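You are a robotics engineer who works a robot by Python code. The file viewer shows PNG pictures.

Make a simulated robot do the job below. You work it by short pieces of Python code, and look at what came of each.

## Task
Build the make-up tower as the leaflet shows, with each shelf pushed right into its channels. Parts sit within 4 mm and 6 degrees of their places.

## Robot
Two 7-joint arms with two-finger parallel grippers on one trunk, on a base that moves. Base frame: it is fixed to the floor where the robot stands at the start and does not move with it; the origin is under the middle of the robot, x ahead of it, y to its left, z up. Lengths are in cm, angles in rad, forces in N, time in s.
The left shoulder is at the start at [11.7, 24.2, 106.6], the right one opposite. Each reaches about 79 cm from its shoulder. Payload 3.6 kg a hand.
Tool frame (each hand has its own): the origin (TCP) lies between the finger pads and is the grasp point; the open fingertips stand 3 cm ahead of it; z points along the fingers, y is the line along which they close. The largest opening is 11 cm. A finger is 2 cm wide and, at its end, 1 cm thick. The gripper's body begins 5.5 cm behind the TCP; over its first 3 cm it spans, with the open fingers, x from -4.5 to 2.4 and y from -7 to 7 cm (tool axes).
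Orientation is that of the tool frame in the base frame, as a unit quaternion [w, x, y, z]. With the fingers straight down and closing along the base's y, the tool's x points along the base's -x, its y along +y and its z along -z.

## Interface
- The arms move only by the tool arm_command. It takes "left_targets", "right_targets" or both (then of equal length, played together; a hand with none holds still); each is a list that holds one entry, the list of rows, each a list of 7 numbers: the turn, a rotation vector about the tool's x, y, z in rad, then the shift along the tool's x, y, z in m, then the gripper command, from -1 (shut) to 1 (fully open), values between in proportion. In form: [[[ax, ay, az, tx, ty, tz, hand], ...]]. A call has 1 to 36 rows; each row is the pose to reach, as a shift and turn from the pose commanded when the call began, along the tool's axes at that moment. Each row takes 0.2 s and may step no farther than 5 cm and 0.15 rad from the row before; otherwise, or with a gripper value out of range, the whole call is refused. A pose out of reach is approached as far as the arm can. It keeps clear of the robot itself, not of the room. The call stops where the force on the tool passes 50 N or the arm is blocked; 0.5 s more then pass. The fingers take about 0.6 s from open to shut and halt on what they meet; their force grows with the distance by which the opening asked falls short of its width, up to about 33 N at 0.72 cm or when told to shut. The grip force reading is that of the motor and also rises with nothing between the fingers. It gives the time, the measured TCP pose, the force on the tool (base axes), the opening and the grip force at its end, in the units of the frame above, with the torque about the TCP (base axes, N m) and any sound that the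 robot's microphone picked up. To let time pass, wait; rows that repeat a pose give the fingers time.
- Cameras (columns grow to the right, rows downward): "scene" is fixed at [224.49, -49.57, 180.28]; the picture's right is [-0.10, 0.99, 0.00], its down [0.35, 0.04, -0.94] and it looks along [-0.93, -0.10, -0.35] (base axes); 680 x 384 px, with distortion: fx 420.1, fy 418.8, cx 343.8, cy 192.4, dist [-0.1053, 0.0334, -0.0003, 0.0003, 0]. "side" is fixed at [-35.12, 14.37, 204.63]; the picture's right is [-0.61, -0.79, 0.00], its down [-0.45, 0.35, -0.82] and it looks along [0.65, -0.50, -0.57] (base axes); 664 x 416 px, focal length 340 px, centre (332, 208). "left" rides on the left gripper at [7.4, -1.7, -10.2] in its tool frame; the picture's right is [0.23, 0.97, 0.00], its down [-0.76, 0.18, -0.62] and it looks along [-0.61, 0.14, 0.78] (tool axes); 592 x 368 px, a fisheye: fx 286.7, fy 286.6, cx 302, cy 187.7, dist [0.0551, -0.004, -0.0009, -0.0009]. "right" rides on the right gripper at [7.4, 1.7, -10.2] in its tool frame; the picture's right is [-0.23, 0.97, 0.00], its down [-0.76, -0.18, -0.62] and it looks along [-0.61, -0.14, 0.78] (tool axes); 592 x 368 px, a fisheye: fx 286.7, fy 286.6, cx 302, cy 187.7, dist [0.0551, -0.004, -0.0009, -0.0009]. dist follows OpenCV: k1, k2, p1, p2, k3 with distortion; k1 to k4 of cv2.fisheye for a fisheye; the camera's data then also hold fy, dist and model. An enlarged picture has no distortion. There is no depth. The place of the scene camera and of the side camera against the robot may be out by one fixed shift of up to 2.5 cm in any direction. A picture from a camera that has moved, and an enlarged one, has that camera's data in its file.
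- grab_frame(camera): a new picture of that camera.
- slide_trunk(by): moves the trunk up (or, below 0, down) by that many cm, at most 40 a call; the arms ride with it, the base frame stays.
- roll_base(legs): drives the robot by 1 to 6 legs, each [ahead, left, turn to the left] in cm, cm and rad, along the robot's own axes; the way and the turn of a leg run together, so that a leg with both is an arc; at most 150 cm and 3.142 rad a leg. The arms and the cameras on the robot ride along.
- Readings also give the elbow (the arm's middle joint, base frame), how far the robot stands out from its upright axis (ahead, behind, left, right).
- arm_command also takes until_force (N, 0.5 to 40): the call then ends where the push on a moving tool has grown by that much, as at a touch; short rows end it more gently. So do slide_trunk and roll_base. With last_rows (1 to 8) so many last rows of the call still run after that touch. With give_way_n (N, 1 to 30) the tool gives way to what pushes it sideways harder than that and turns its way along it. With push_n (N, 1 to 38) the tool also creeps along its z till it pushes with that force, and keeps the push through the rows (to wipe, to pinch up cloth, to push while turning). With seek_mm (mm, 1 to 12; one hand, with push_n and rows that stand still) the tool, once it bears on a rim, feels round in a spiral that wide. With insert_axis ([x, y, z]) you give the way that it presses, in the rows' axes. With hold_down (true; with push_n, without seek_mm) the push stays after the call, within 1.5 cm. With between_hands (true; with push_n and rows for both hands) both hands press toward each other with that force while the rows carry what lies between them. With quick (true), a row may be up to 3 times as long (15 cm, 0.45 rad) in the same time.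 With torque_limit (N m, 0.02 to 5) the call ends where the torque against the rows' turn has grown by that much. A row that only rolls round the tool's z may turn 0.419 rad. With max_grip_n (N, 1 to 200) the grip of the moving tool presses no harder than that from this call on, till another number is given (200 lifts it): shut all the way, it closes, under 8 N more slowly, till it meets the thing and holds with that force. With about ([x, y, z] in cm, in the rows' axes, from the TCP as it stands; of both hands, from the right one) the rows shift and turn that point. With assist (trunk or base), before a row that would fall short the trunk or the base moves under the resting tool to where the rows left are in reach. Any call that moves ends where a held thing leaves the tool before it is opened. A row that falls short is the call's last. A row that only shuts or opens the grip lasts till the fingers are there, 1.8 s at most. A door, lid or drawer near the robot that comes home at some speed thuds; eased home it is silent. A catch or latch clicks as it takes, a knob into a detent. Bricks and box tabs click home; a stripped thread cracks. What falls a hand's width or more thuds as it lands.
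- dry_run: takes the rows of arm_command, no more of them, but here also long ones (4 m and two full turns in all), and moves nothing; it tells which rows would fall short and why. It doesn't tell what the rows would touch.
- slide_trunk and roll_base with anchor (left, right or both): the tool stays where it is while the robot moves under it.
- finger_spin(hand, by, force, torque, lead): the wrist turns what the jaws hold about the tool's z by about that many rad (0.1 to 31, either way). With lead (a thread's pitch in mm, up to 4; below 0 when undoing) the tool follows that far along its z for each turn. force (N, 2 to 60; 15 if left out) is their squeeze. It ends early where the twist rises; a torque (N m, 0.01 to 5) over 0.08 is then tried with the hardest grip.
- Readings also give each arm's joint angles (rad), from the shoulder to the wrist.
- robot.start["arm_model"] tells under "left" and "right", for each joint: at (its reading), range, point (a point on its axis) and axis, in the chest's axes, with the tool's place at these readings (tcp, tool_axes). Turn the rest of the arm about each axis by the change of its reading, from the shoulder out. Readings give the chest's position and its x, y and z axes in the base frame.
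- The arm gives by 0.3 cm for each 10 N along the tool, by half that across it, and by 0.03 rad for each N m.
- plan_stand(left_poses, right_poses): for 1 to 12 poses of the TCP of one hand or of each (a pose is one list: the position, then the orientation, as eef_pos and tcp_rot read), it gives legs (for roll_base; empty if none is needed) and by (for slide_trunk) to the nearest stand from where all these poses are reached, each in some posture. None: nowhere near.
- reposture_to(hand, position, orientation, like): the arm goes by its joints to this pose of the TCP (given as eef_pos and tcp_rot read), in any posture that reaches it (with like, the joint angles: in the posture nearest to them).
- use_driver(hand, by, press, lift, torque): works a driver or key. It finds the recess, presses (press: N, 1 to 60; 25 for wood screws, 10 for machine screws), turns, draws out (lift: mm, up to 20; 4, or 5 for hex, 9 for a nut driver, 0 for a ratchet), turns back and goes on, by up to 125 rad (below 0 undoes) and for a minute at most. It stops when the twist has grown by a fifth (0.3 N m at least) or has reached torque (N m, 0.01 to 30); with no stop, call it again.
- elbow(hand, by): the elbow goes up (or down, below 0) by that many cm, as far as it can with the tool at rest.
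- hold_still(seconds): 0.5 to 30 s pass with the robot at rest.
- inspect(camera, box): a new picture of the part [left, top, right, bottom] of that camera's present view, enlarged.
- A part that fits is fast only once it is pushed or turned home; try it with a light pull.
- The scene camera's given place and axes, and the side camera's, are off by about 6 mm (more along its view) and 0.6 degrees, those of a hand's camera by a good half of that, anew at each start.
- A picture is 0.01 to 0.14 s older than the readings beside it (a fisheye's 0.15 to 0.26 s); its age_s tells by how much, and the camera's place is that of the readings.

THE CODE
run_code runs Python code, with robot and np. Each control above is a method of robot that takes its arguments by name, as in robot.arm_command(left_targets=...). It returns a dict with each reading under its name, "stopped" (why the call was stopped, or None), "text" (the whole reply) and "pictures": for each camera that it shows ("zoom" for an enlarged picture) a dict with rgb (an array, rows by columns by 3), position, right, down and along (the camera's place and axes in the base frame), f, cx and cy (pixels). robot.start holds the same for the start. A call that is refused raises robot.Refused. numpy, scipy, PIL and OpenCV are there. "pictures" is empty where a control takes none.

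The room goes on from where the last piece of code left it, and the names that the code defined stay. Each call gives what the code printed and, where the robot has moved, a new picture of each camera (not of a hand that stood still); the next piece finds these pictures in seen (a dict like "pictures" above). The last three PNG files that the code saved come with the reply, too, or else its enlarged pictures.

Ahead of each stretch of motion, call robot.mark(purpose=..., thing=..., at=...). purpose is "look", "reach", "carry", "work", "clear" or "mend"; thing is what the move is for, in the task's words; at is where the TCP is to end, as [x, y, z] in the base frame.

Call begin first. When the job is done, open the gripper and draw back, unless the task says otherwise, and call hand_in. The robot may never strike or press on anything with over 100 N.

Request:
begin()

```text
The code runs in /workdir/runs/start0.
time_s: 0.0
left_eef_pos: [34.18, 7.29, 106.82]
left_tcp_rot: [0.0, 0.001, 1.0, 0.0]
left_wrist_force: [-0.3, 0.1, -0.1]
left_torque: [0.01, -0.01, -0.04]
left_gripper_width: 11.0
left_grasp_force: 0.0
left_joint angles: [2.599, 0.487, -1.616, 2.138, 2.861, -1.796, 2.166]
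left_elbow: [33.13, 36.1, 126.05]
right_eef_pos: [40.46, -25.01, 108.08]
right_tcp_rot: [0.0, 0.0, 1.0, 0.0]
right_wrist_force: [-0.2, 0.2, -0.3]
right_torque: [-0.04, 0.05, -0.02]
right_gripper_width: 11.01
right_grasp_force: 0.1
right_joint angles: [2.396, 1.007, -1.487, 2.087, -1.939, 2.41, -2.876]
right_elbow: [27.66, -49.11, 116.98]
trunk travel left (down, up): [-18.4, 57.9]
robot x, y, heading: [-0.06, 0.12, 0.002]
stands out: [45.8, 27.0, 42.0, 55.5]
chest position: [9.79, 0.01, 107.05]
chest axes: [[0.9626, 0.0, -0.2709], [0.0, 1.0, 0.0001], [0.2709, -0.0001, 0.9626]]
at 0 s; pictures: scene, right, left, side
```

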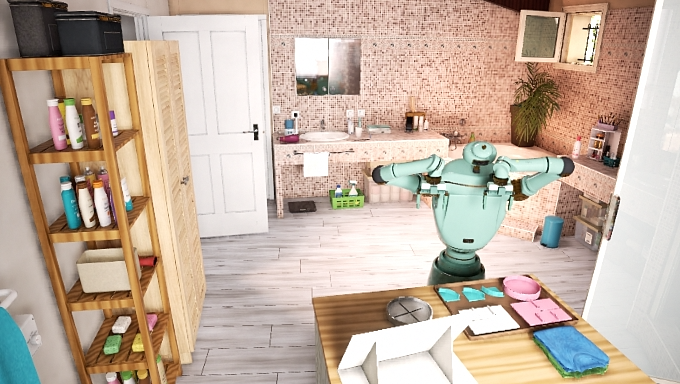

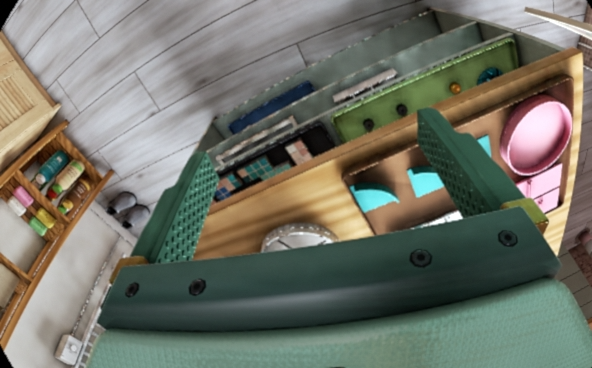

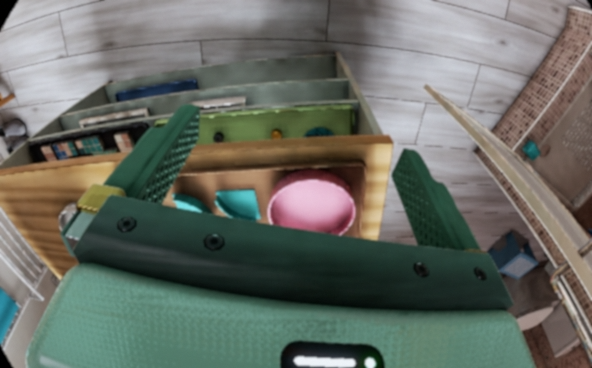

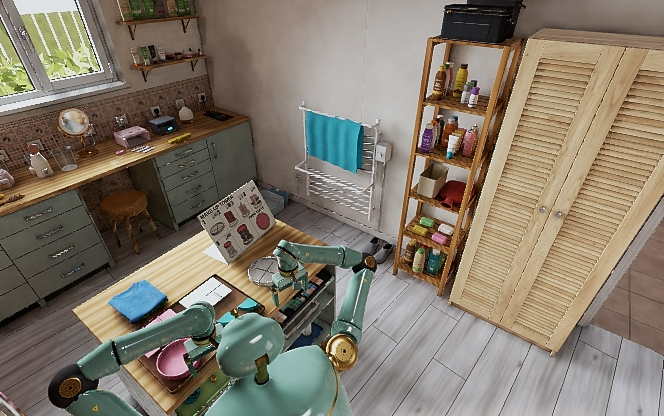

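```python
from PIL import Image
print(robot.start.keys())
print({k:(v.keys() if hasattr(v,'keys') else v) for k,v in robot.start['pictures'].items()})
r=robot.inspect(camera="side", box=[190,170,290,270])
print(r['text']); z=r['pictures']['zoom']; print({k:v for k,v in z.items() if k!='rgb'}, z['rgb'].shape)
r=robot.inspect(camera="scene", box=[420,260,600,350])
r=robot.inspect(camera="scene", box=[370,275,450,335])
```

```text
dict_keys(['stopped', 'text', 'time_s', 'left_eef_pos', 'left_tcp_rot', 'left_wrist_force', 'left_torque', 'left_gripper_width', 'left_grasp_force', 'left_joint angles', 'left_elbow', 'right_eef_pos', 'right_tcp_rot', 'right_wrist_force', 'right_torque', 'right_gripper_width', 'right_grasp_force', 'right_joint angles', 'right_elbow', 'trunk travel left (down, up)', 'robot x, y, heading', 'stands out', 'chest position', 'chest axes', 'pictures', 'arm_model'])
{'scene': dict_keys(['position', 'right', 'down', 'along', 'f', 'cx', 'cy', 'fy', 'dist', 'model', 'age_s', 'rgb']), 'right': dict_keys(['position', 'right', 'down', 'along', 'f', 'cx', 'cy', 'fy', 'dist', 'model', 'age_s', 'rgb']), 'left': dict_keys(['position', 'right', 'down', 'along', 'f', 'cx', 'cy', 'fy', 'dist', 'model', 'age_s', 'rgb']), 'side': dict_keys(['position', 'right', 'down', 'along', 'f', 'cx', 'cy', 'age_s', 'rgb'])}
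4.16 times; it has an f, cx and cy of its own
{'position': array([-35.12,  14.37, 204.63]), 'right': array([-0.6149, -0.7886,  0.    ]), 'down': array([-0.4513,  0.352 , -0.82  ]), 'along': array([ 0.6466, -0.5043, -0.5723]), 'f': 1412.6, 'cx': 714.7, 'cy': 158.1, 'age_s': 0.03} (416, 664, 3)
at 0 s; pictures: 002_zoom.png, 003_zoom.png, 004_zoom.png
```

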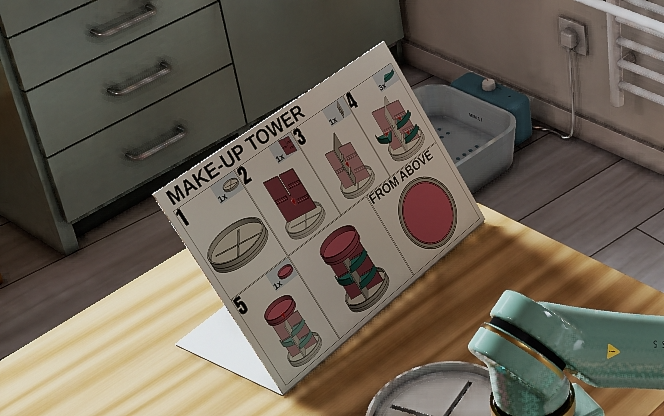

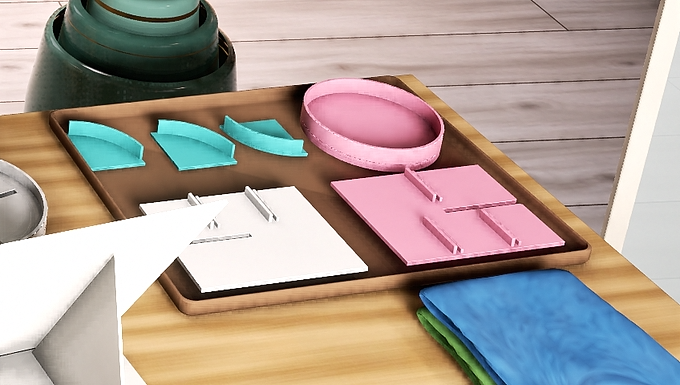

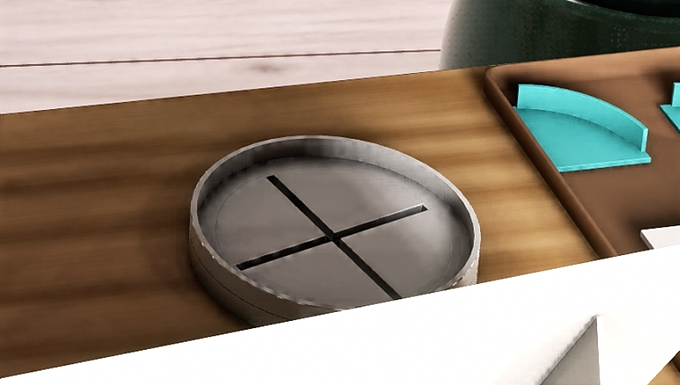

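```python
import cv2
def up(img,s): return cv2.resize(img,None,fx=s,fy=s,interpolation=cv2.INTER_CUBIC)
def save(n,img): Image.fromarray(np.ascontiguousarray(img)).save(n)
zs=[]
for box in ([195,195,245,265],[215,175,280,225],[215,200,280,255]):
    r=robot.inspect(camera="side", box=box); z=r['pictures']['zoom']; zs.append(z); print(r['text'], z['f'])
for i,z in enumerate(zs): save(f'l{i}.png', up(z['rgb'],2))
```

```text
5.94 times; it has an f, cx and cy of its own 2018.0
8.32 times; it has an f, cx and cy of its own 2825.1
7.56 times; it has an f, cx and cy of its own 2568.3
at 0 s; pictures: l0.png, l1.png, l2.png
```

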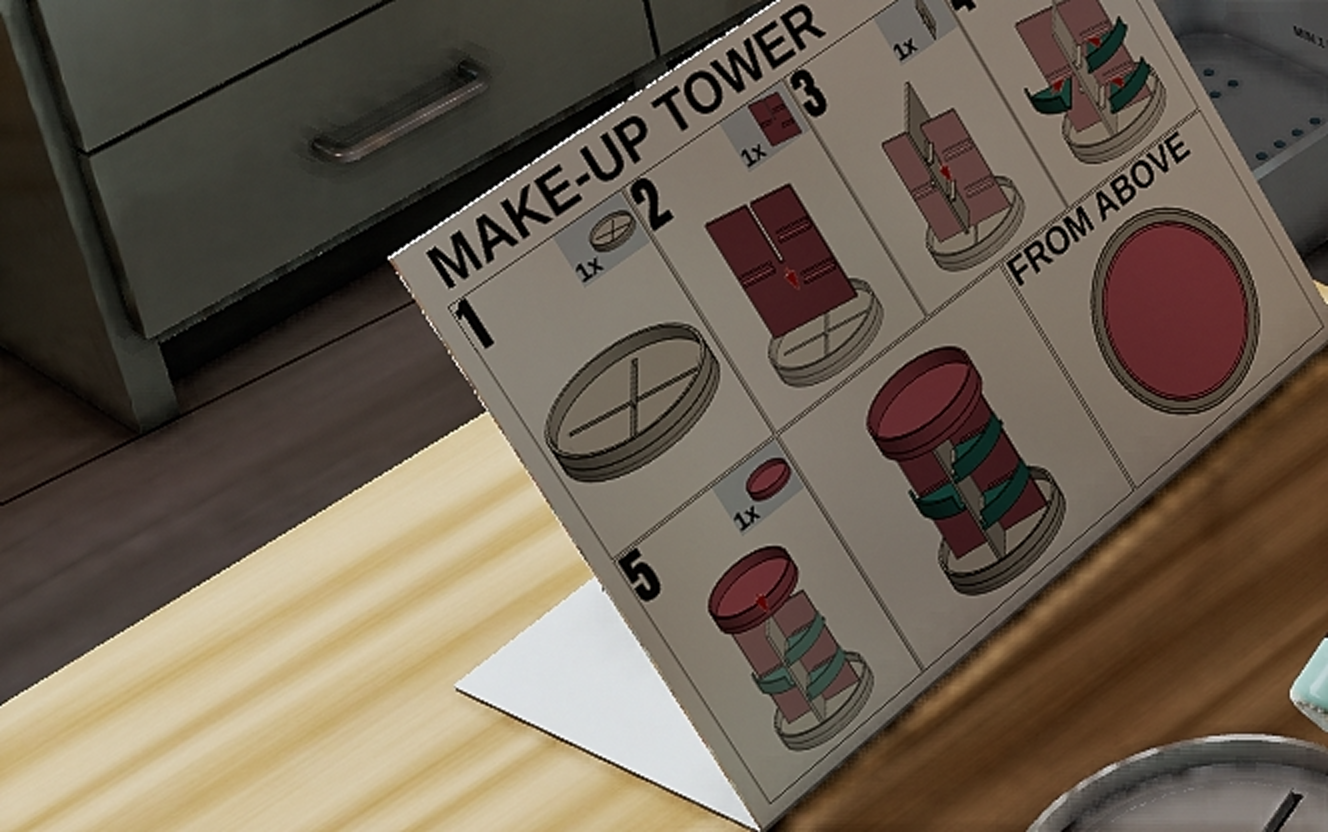

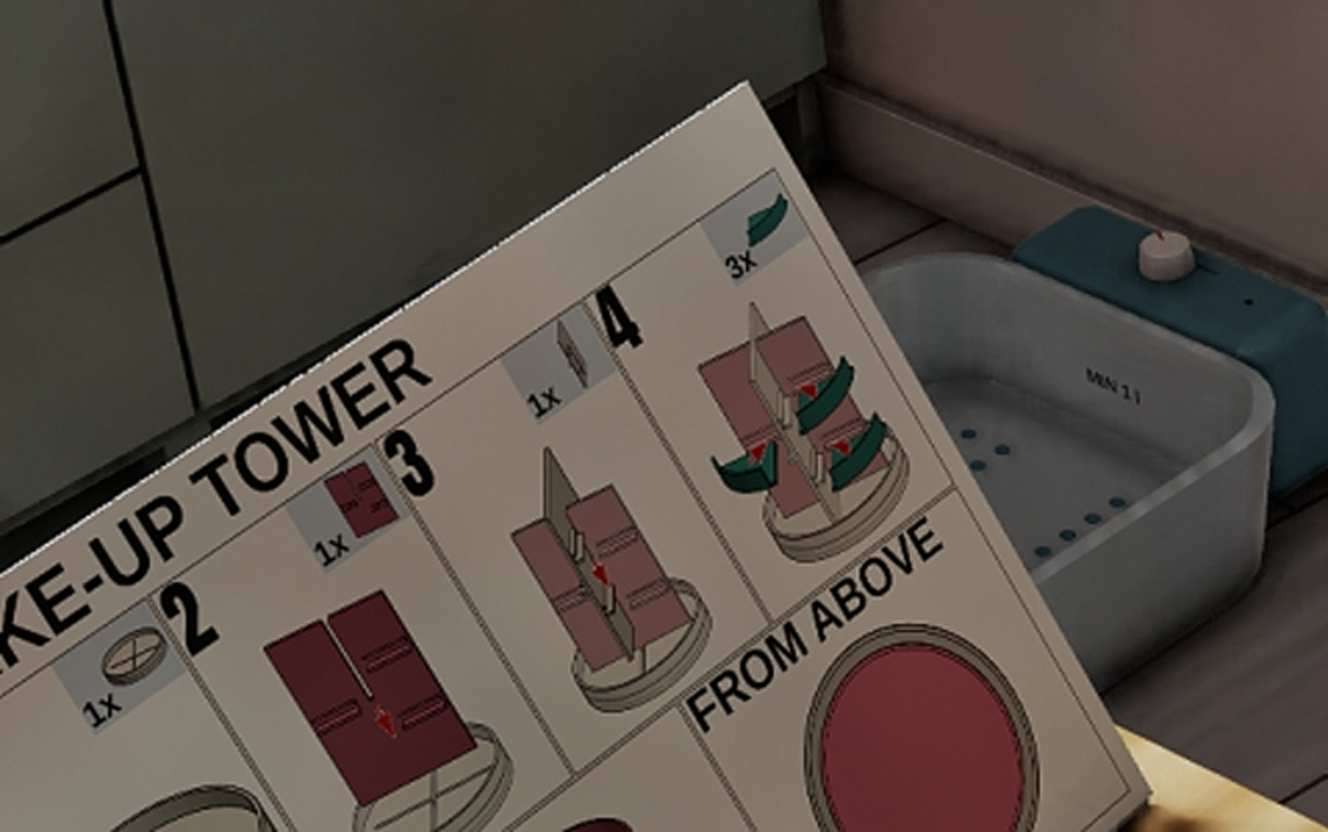

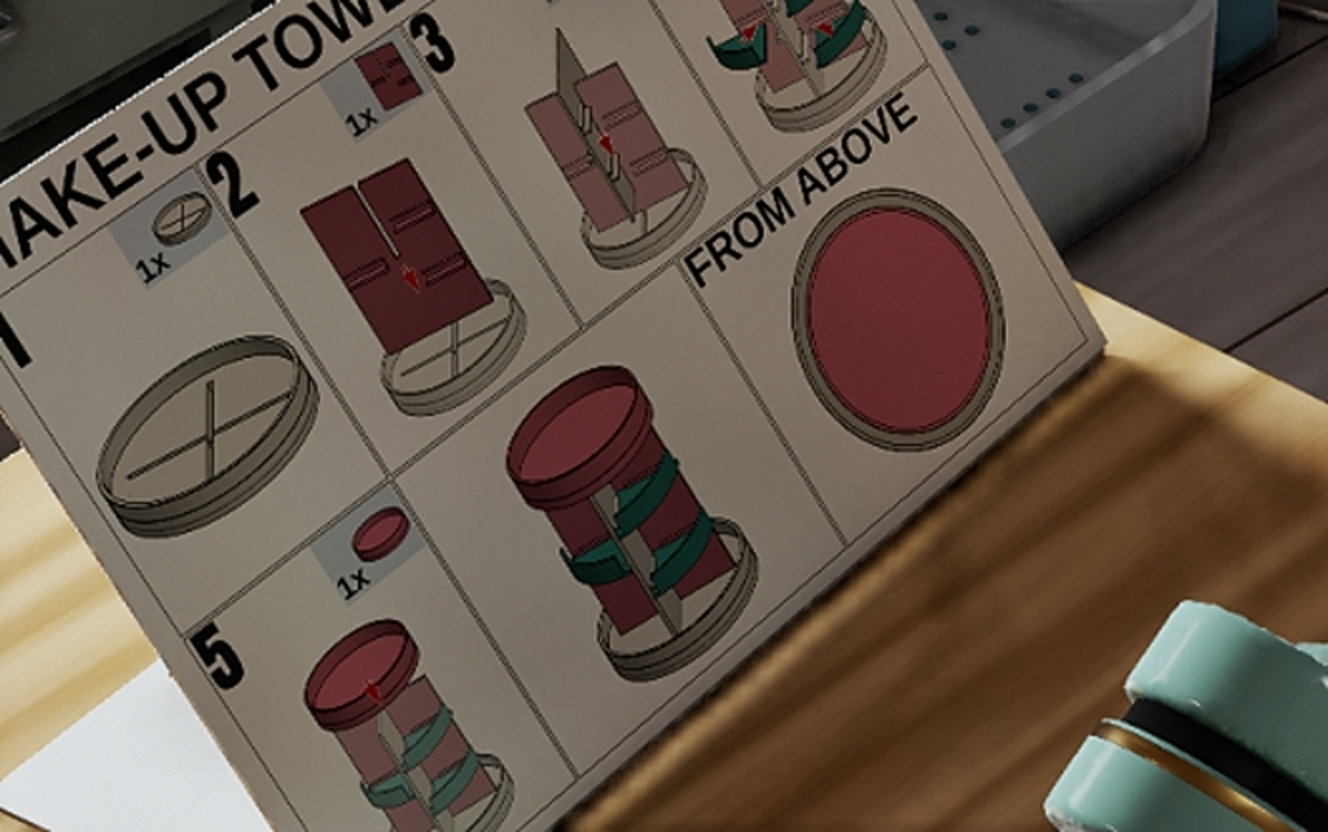

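```python
def ray(p,uv):
    u,v=uv
    m=p.get('model',None)
    fx=p['f']; fy=p.get('fy',fx)
    K=np.array([[fx,0,p['cx']],[0,fy,p['cy']],[0,0,1.]])
    if 'dist' in p and m is not None:
        D=np.array(p['dist'],float)
        pt=np.array([[[u,v]]],float)
        if 'fish' in m: x,y=cv2.fisheye.undistortPoints(pt,K,D[:4])[0,0]
        else: x,y=cv2.undistortPointsIter(pt,K,D,None,None,(3,100,1e-9))[0,0] if hasattr(cv2,'undistortPointsIter') else cv2.undistortPoints(pt,K,D)[0,0]
    else: x,y=(u-p['cx'])/fx,(v-p['cy'])/fy
    d=x*np.array(p['right'])+y*np.array(p['down'])+np.array(p['along'])
    return np.array(p['position'],float), d/np.linalg.norm(d)
def proj(p,P):
    P=np.atleast_2d(np.array(P,float))
    Q=(P-np.array(p['position']))@np.array([p['right'],p['down'],p['along']]).T
    fx=p['f']; fy=p.get('fy',fx)
    K=np.array([[fx,0,p['cx']],[0,fy,p['cy']],[0,0,1.]])
    m=p.get('model',None)
    if 'dist' in p and m is not None:
        D=np.array(p['dist'],float)
        if 'fish' in m:
            r=np.hypot(Q[:,0],Q[:,1])+1e-12; th=np.arctan2(r,Q[:,2])
            td=th*(1+D[0]*th**2+D[1]*th**4+D[2]*th**6+D[3]*th**8)
            return np.c_[fx*td*Q[:,0]/r+p['cx'],fy*td*Q[:,1]/r+p['cy']]
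        return cv2.projectPoints(Q.reshape(-1,1,3),np.zeros(3),np.zeros(3),K,D)[0].reshape(-1,2)
    return np.c_[fx*Q[:,0]/Q[:,2]+p['cx'],fy*Q[:,1]/Q[:,2]+p['cy']]
def onz(p,uv,z):
    o,d=ray(p,uv); return o+d*(z-o[2])/d[2]
def tri(*obs):
    A=np.zeros((3,3));b=np.zeros(3);rs=[]
    for p,uv in obs:
        o,d=ray(p,uv); M=np.eye(3)-np.outer(d,d); A+=M;b+=M@o; rs.append((o,M))
    X=np.linalg.solve(A,b)
    return X,[round(float(np.linalg.norm(M@(X-o))),2) for o,M in rs]
np.set_printoptions(precision=2,suppress=True,linewidth=150)
S0=robot.start['pictures']
print({k:(v.get('model'),v['position']) for k,v in S0.items()})
z0=robot.inspect(camera="side", box=[190,170,290,270])['pictures']['zoom']
cs=[(152,196),(385,41),(485,221),(282,393)]
dirs=[ray(z0,c) for c in cs]
W,H=1500,1060
acc=np.zeros((H,W,3));wt=np.zeros((H,W,1))
for box in ([195,195,245,265],[205,175,280,235],[210,205,280,265],[195,185,265,250],[215,178,278,240]):
  for k in range(2):
    z=robot.inspect(camera="side", box=box)['pictures']['zoom']
    src=np.float32([proj(z,o+d*100)[0] for o,d in dirs])
    Hm=cv2.getPerspectiveTransform(src,np.float32([[0,0],[W,0],[W,H],[0,H]]))
    acc+=cv2.warpPerspective(z['rgb'].astype(np.float32),Hm,(W,H),flags=cv2.INTER_CUBIC)*(m:=(cv2.warpPerspective(np.ones(z['rgb'].shape[:2],np.float32),Hm,(W,H),flags=cv2.INTER_CUBIC)>0.999)[...,None]); wt+=m
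img=acc/np.maximum(wt,1)
img=np.clip((np.clip(img,0,255)/150)**0.75*255,0,255).astype(np.uint8)
save('leaf.png',img)
save('leaf_a.png',up(img[130:620,380:1500],1.5))
```

```text
{'scene': ('radial', array([224.49, -49.57, 180.28])), 'right': ('fisheye', array([ 32.9 , -23.25, 118.33])), 'left': ('fisheye', array([ 26.71,   5.52, 116.93])), 'side': (None, array([-35.12,  14.37, 204.63]))}
at 0 s; pictures: leaf.png, leaf_a.png
```

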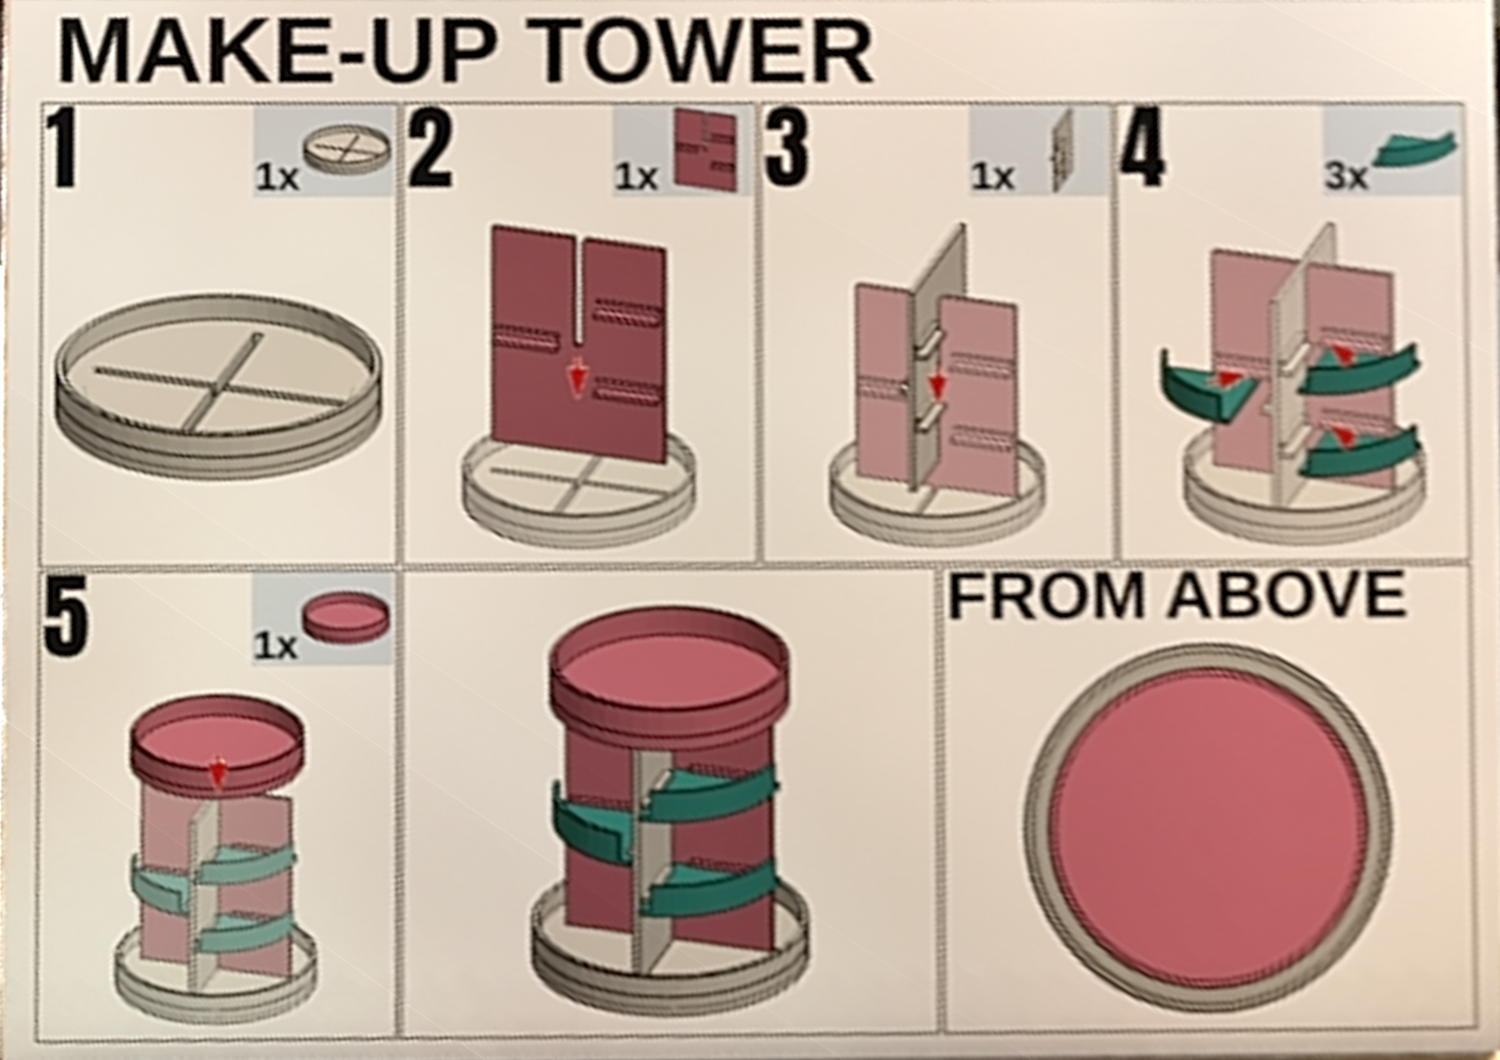

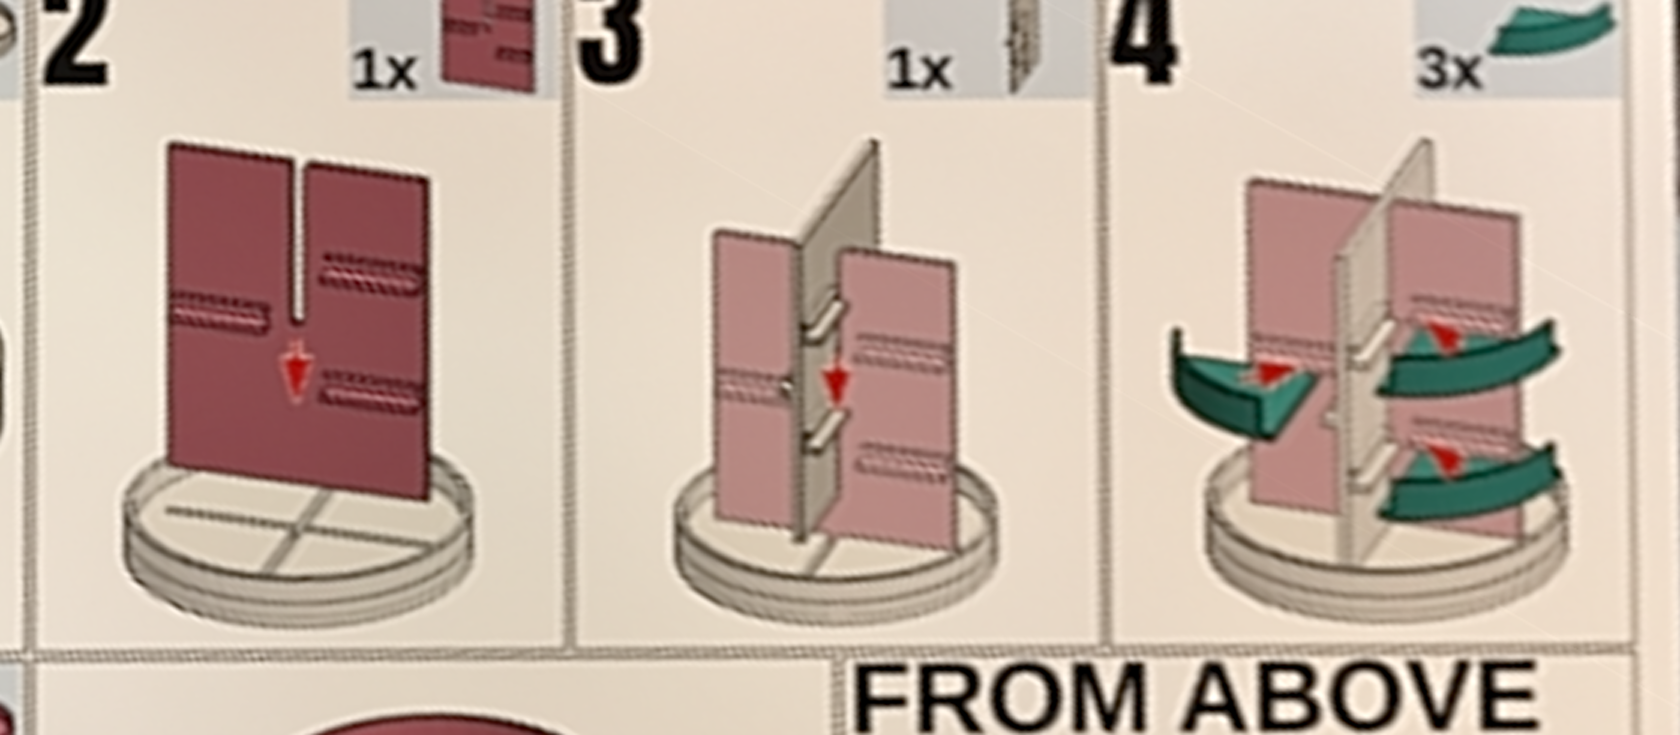

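```python
def zoom(cam,box,name=None,s=2,g=1.0):
    z=robot.inspect(camera=cam, box=[float(b) for b in box])['pictures']['zoom']
    if name:
        im=z['rgb']
        if g!=1: im=(255*(im/255.)**g).astype(np.uint8)
        save(name,up(im,s))
    return z
zA=zoom('scene',[445,290,560,345],'a.png')
zB=zoom('scene',[430,265,545,320],'b.png')
zC=zoom('side',[130,250,300,390],'c.png')
```

```text
at 0 s; pictures: a.png, b.png, c.png
```

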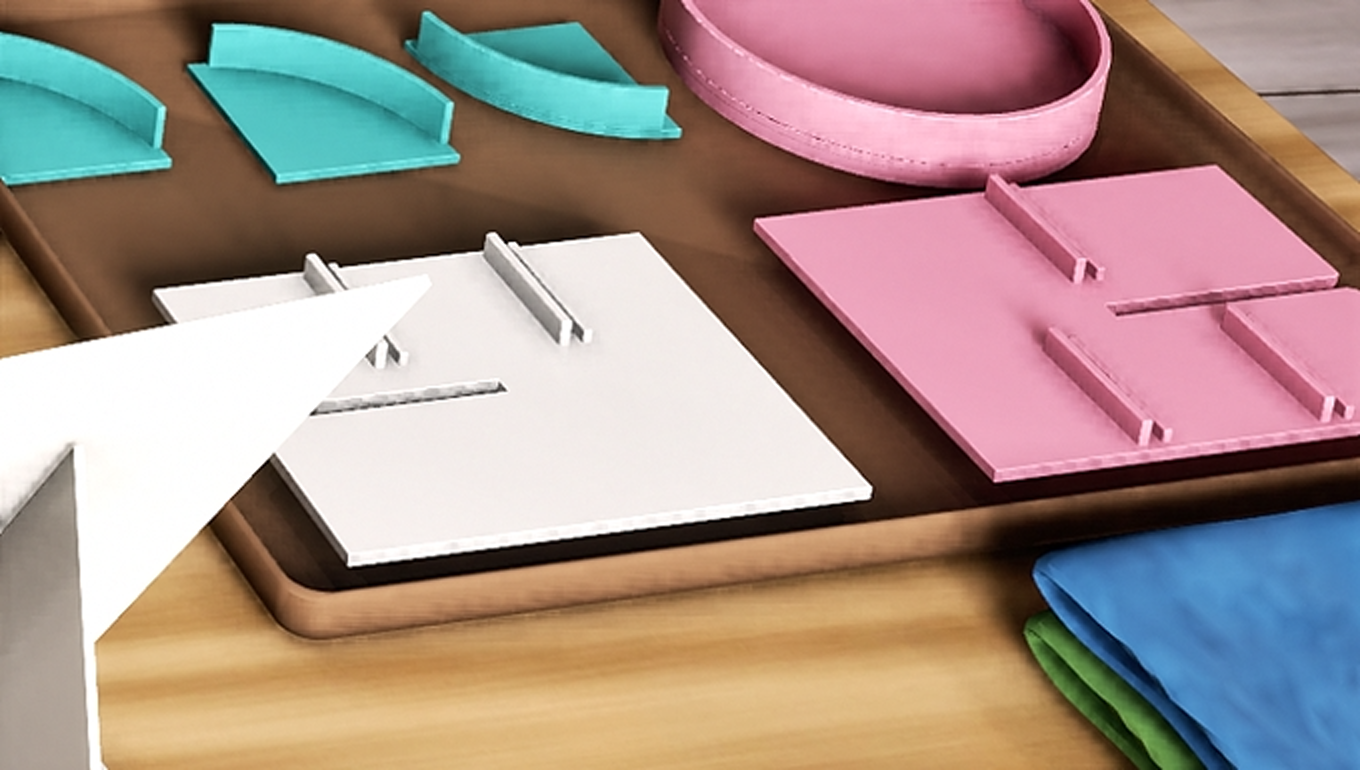

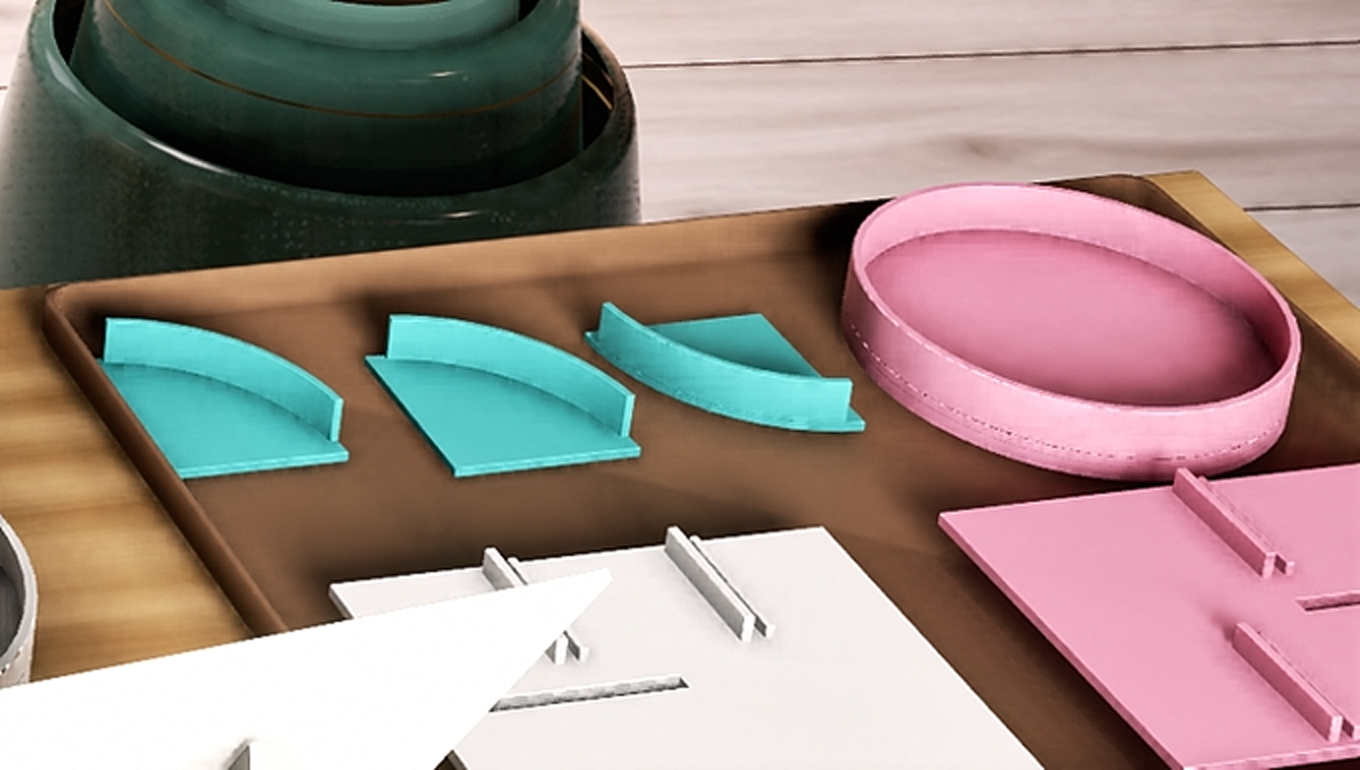

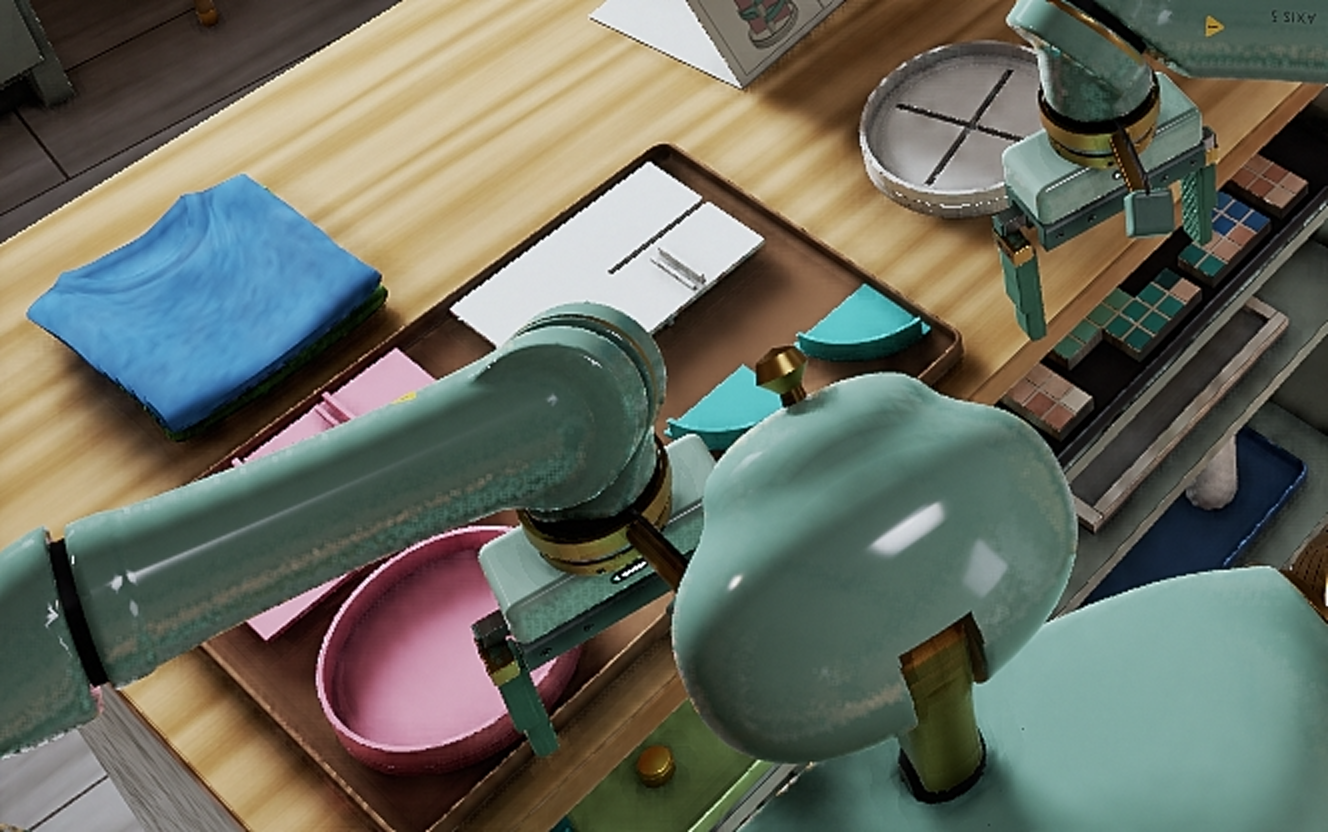

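```python
zR1=zoom('right',[330,80,592,240],'a.png')
zL1=zoom('left',[150,130,400,260],'b.png')
zR2=zoom('right',[240,190,380,270],'c.png')
```

```text
at 0 s; pictures: a.png, b.png, c.png
```

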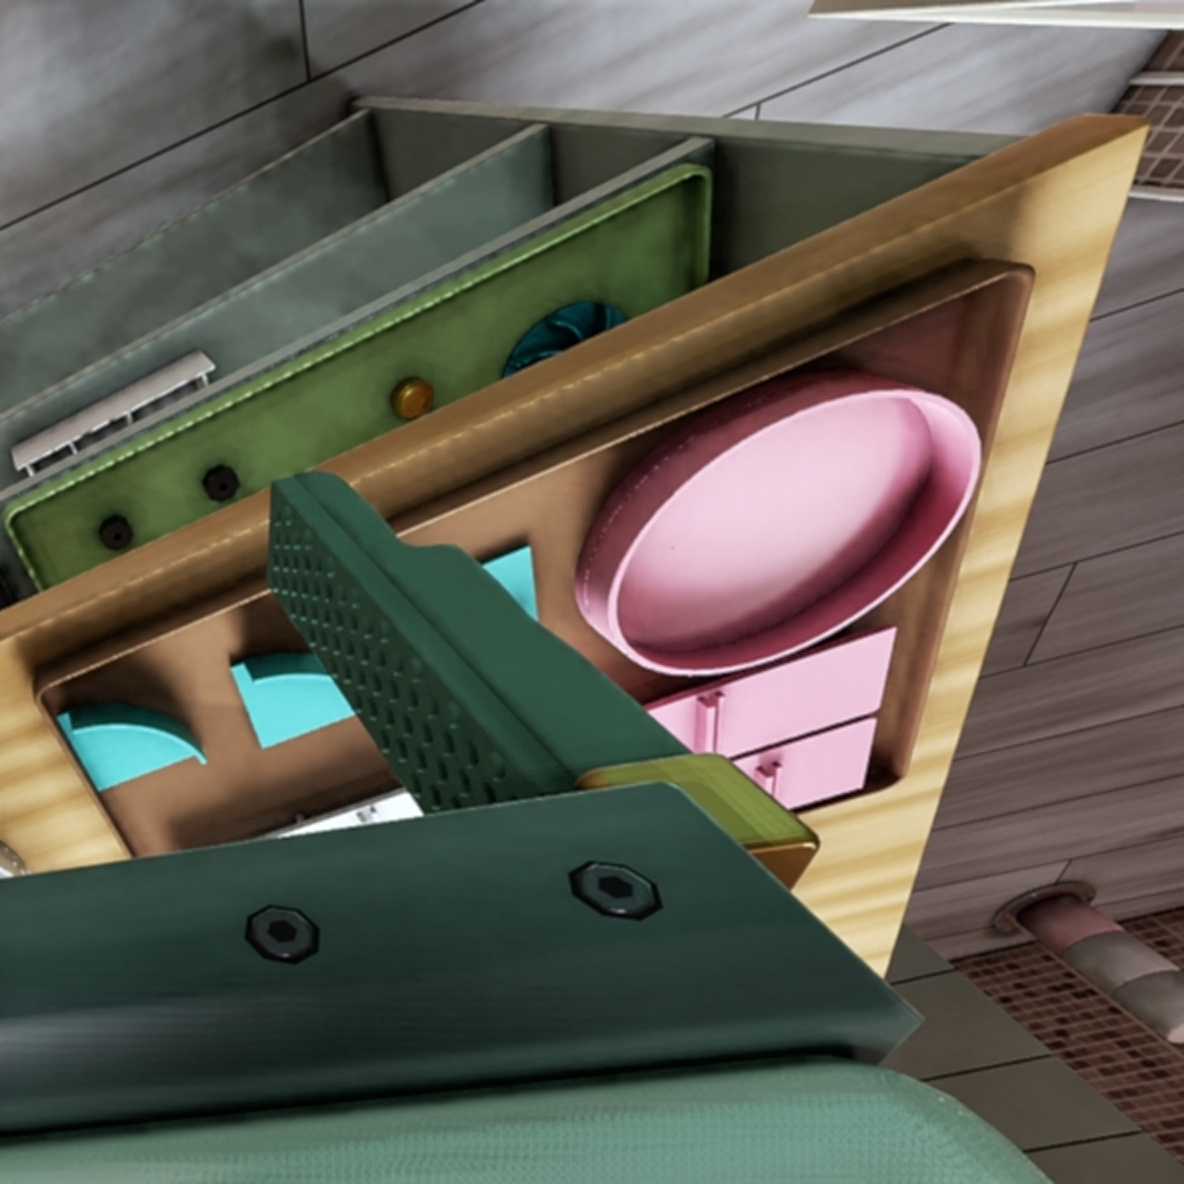

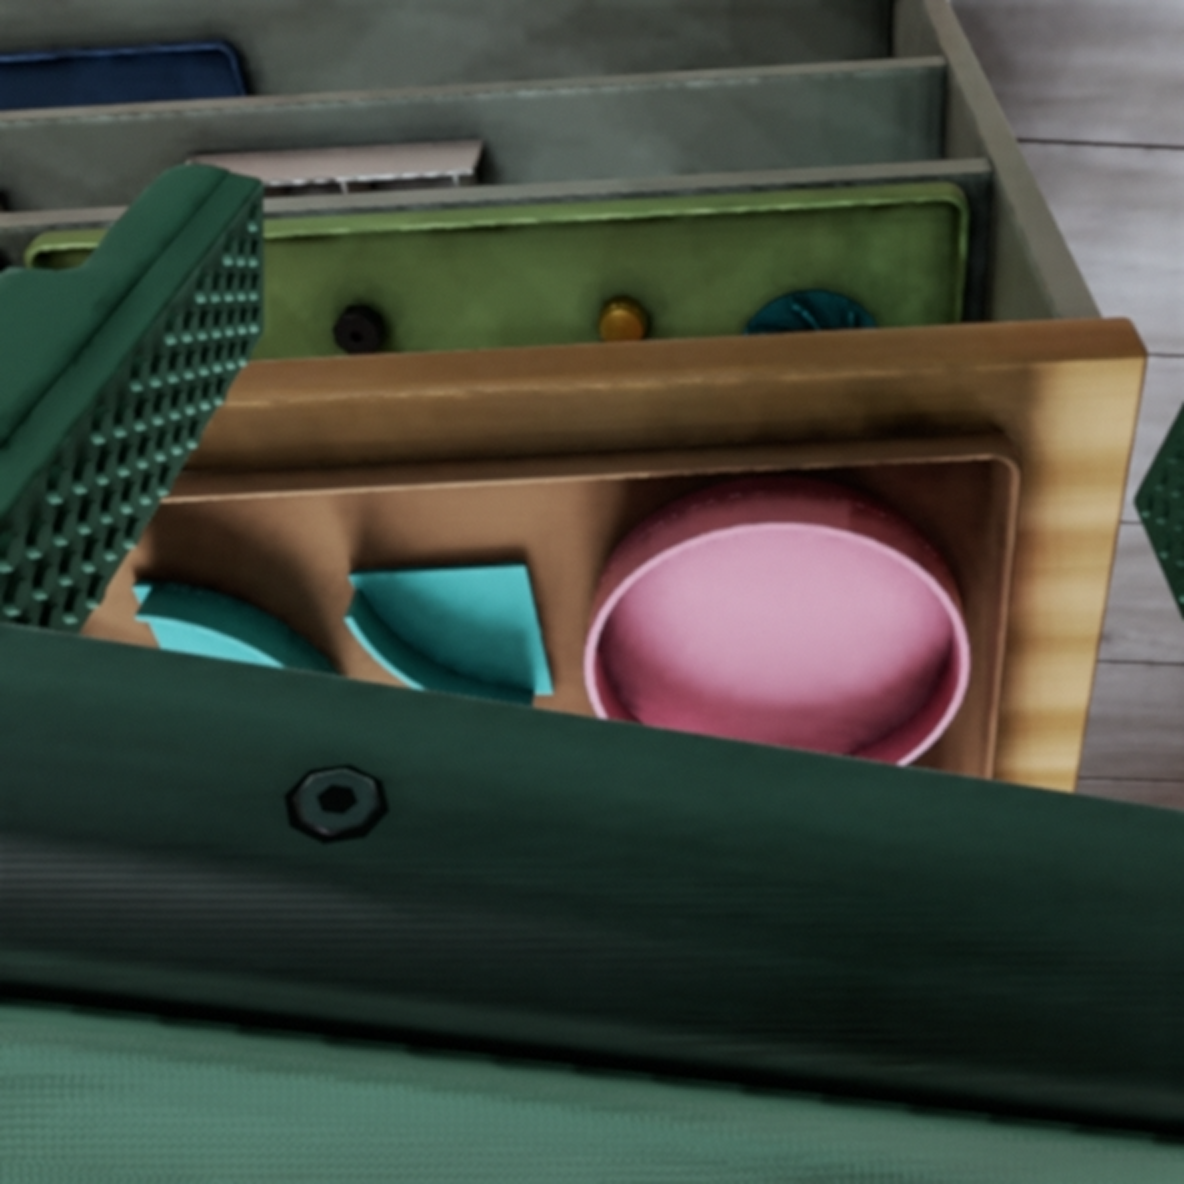

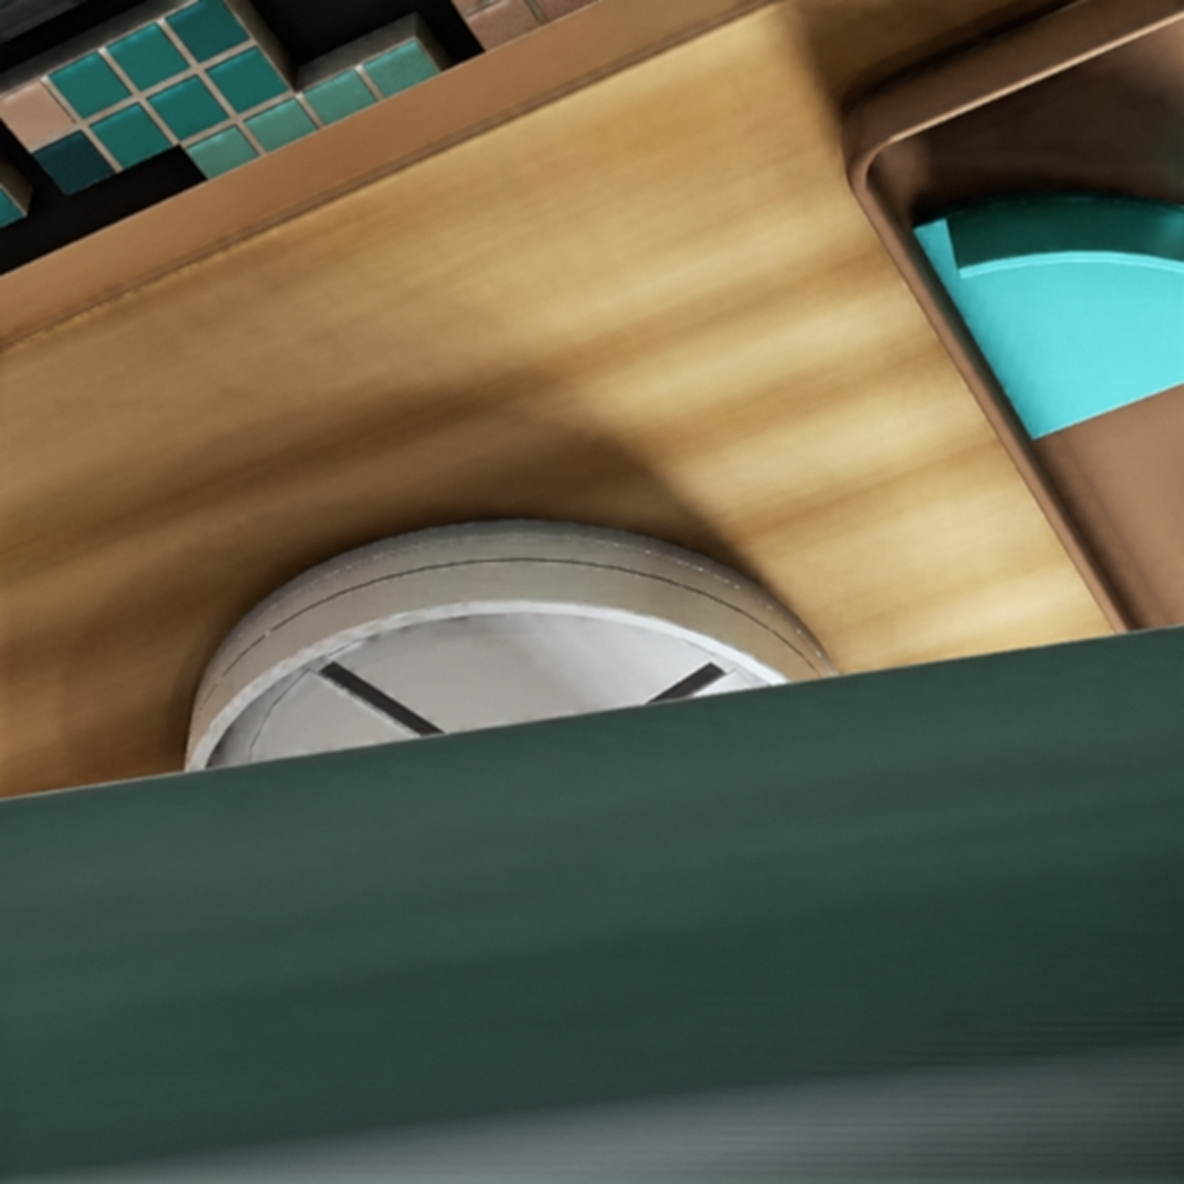

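```python
zD=zoom('scene',[495,285,590,345],'d.png')
zE=zoom('side',[175,262,262,330],'e.png')
zF=zoom('side',[235,240,310,300],'f.png')
```

```text
at 0 s; pictures: d.png, e.png, f.png
```

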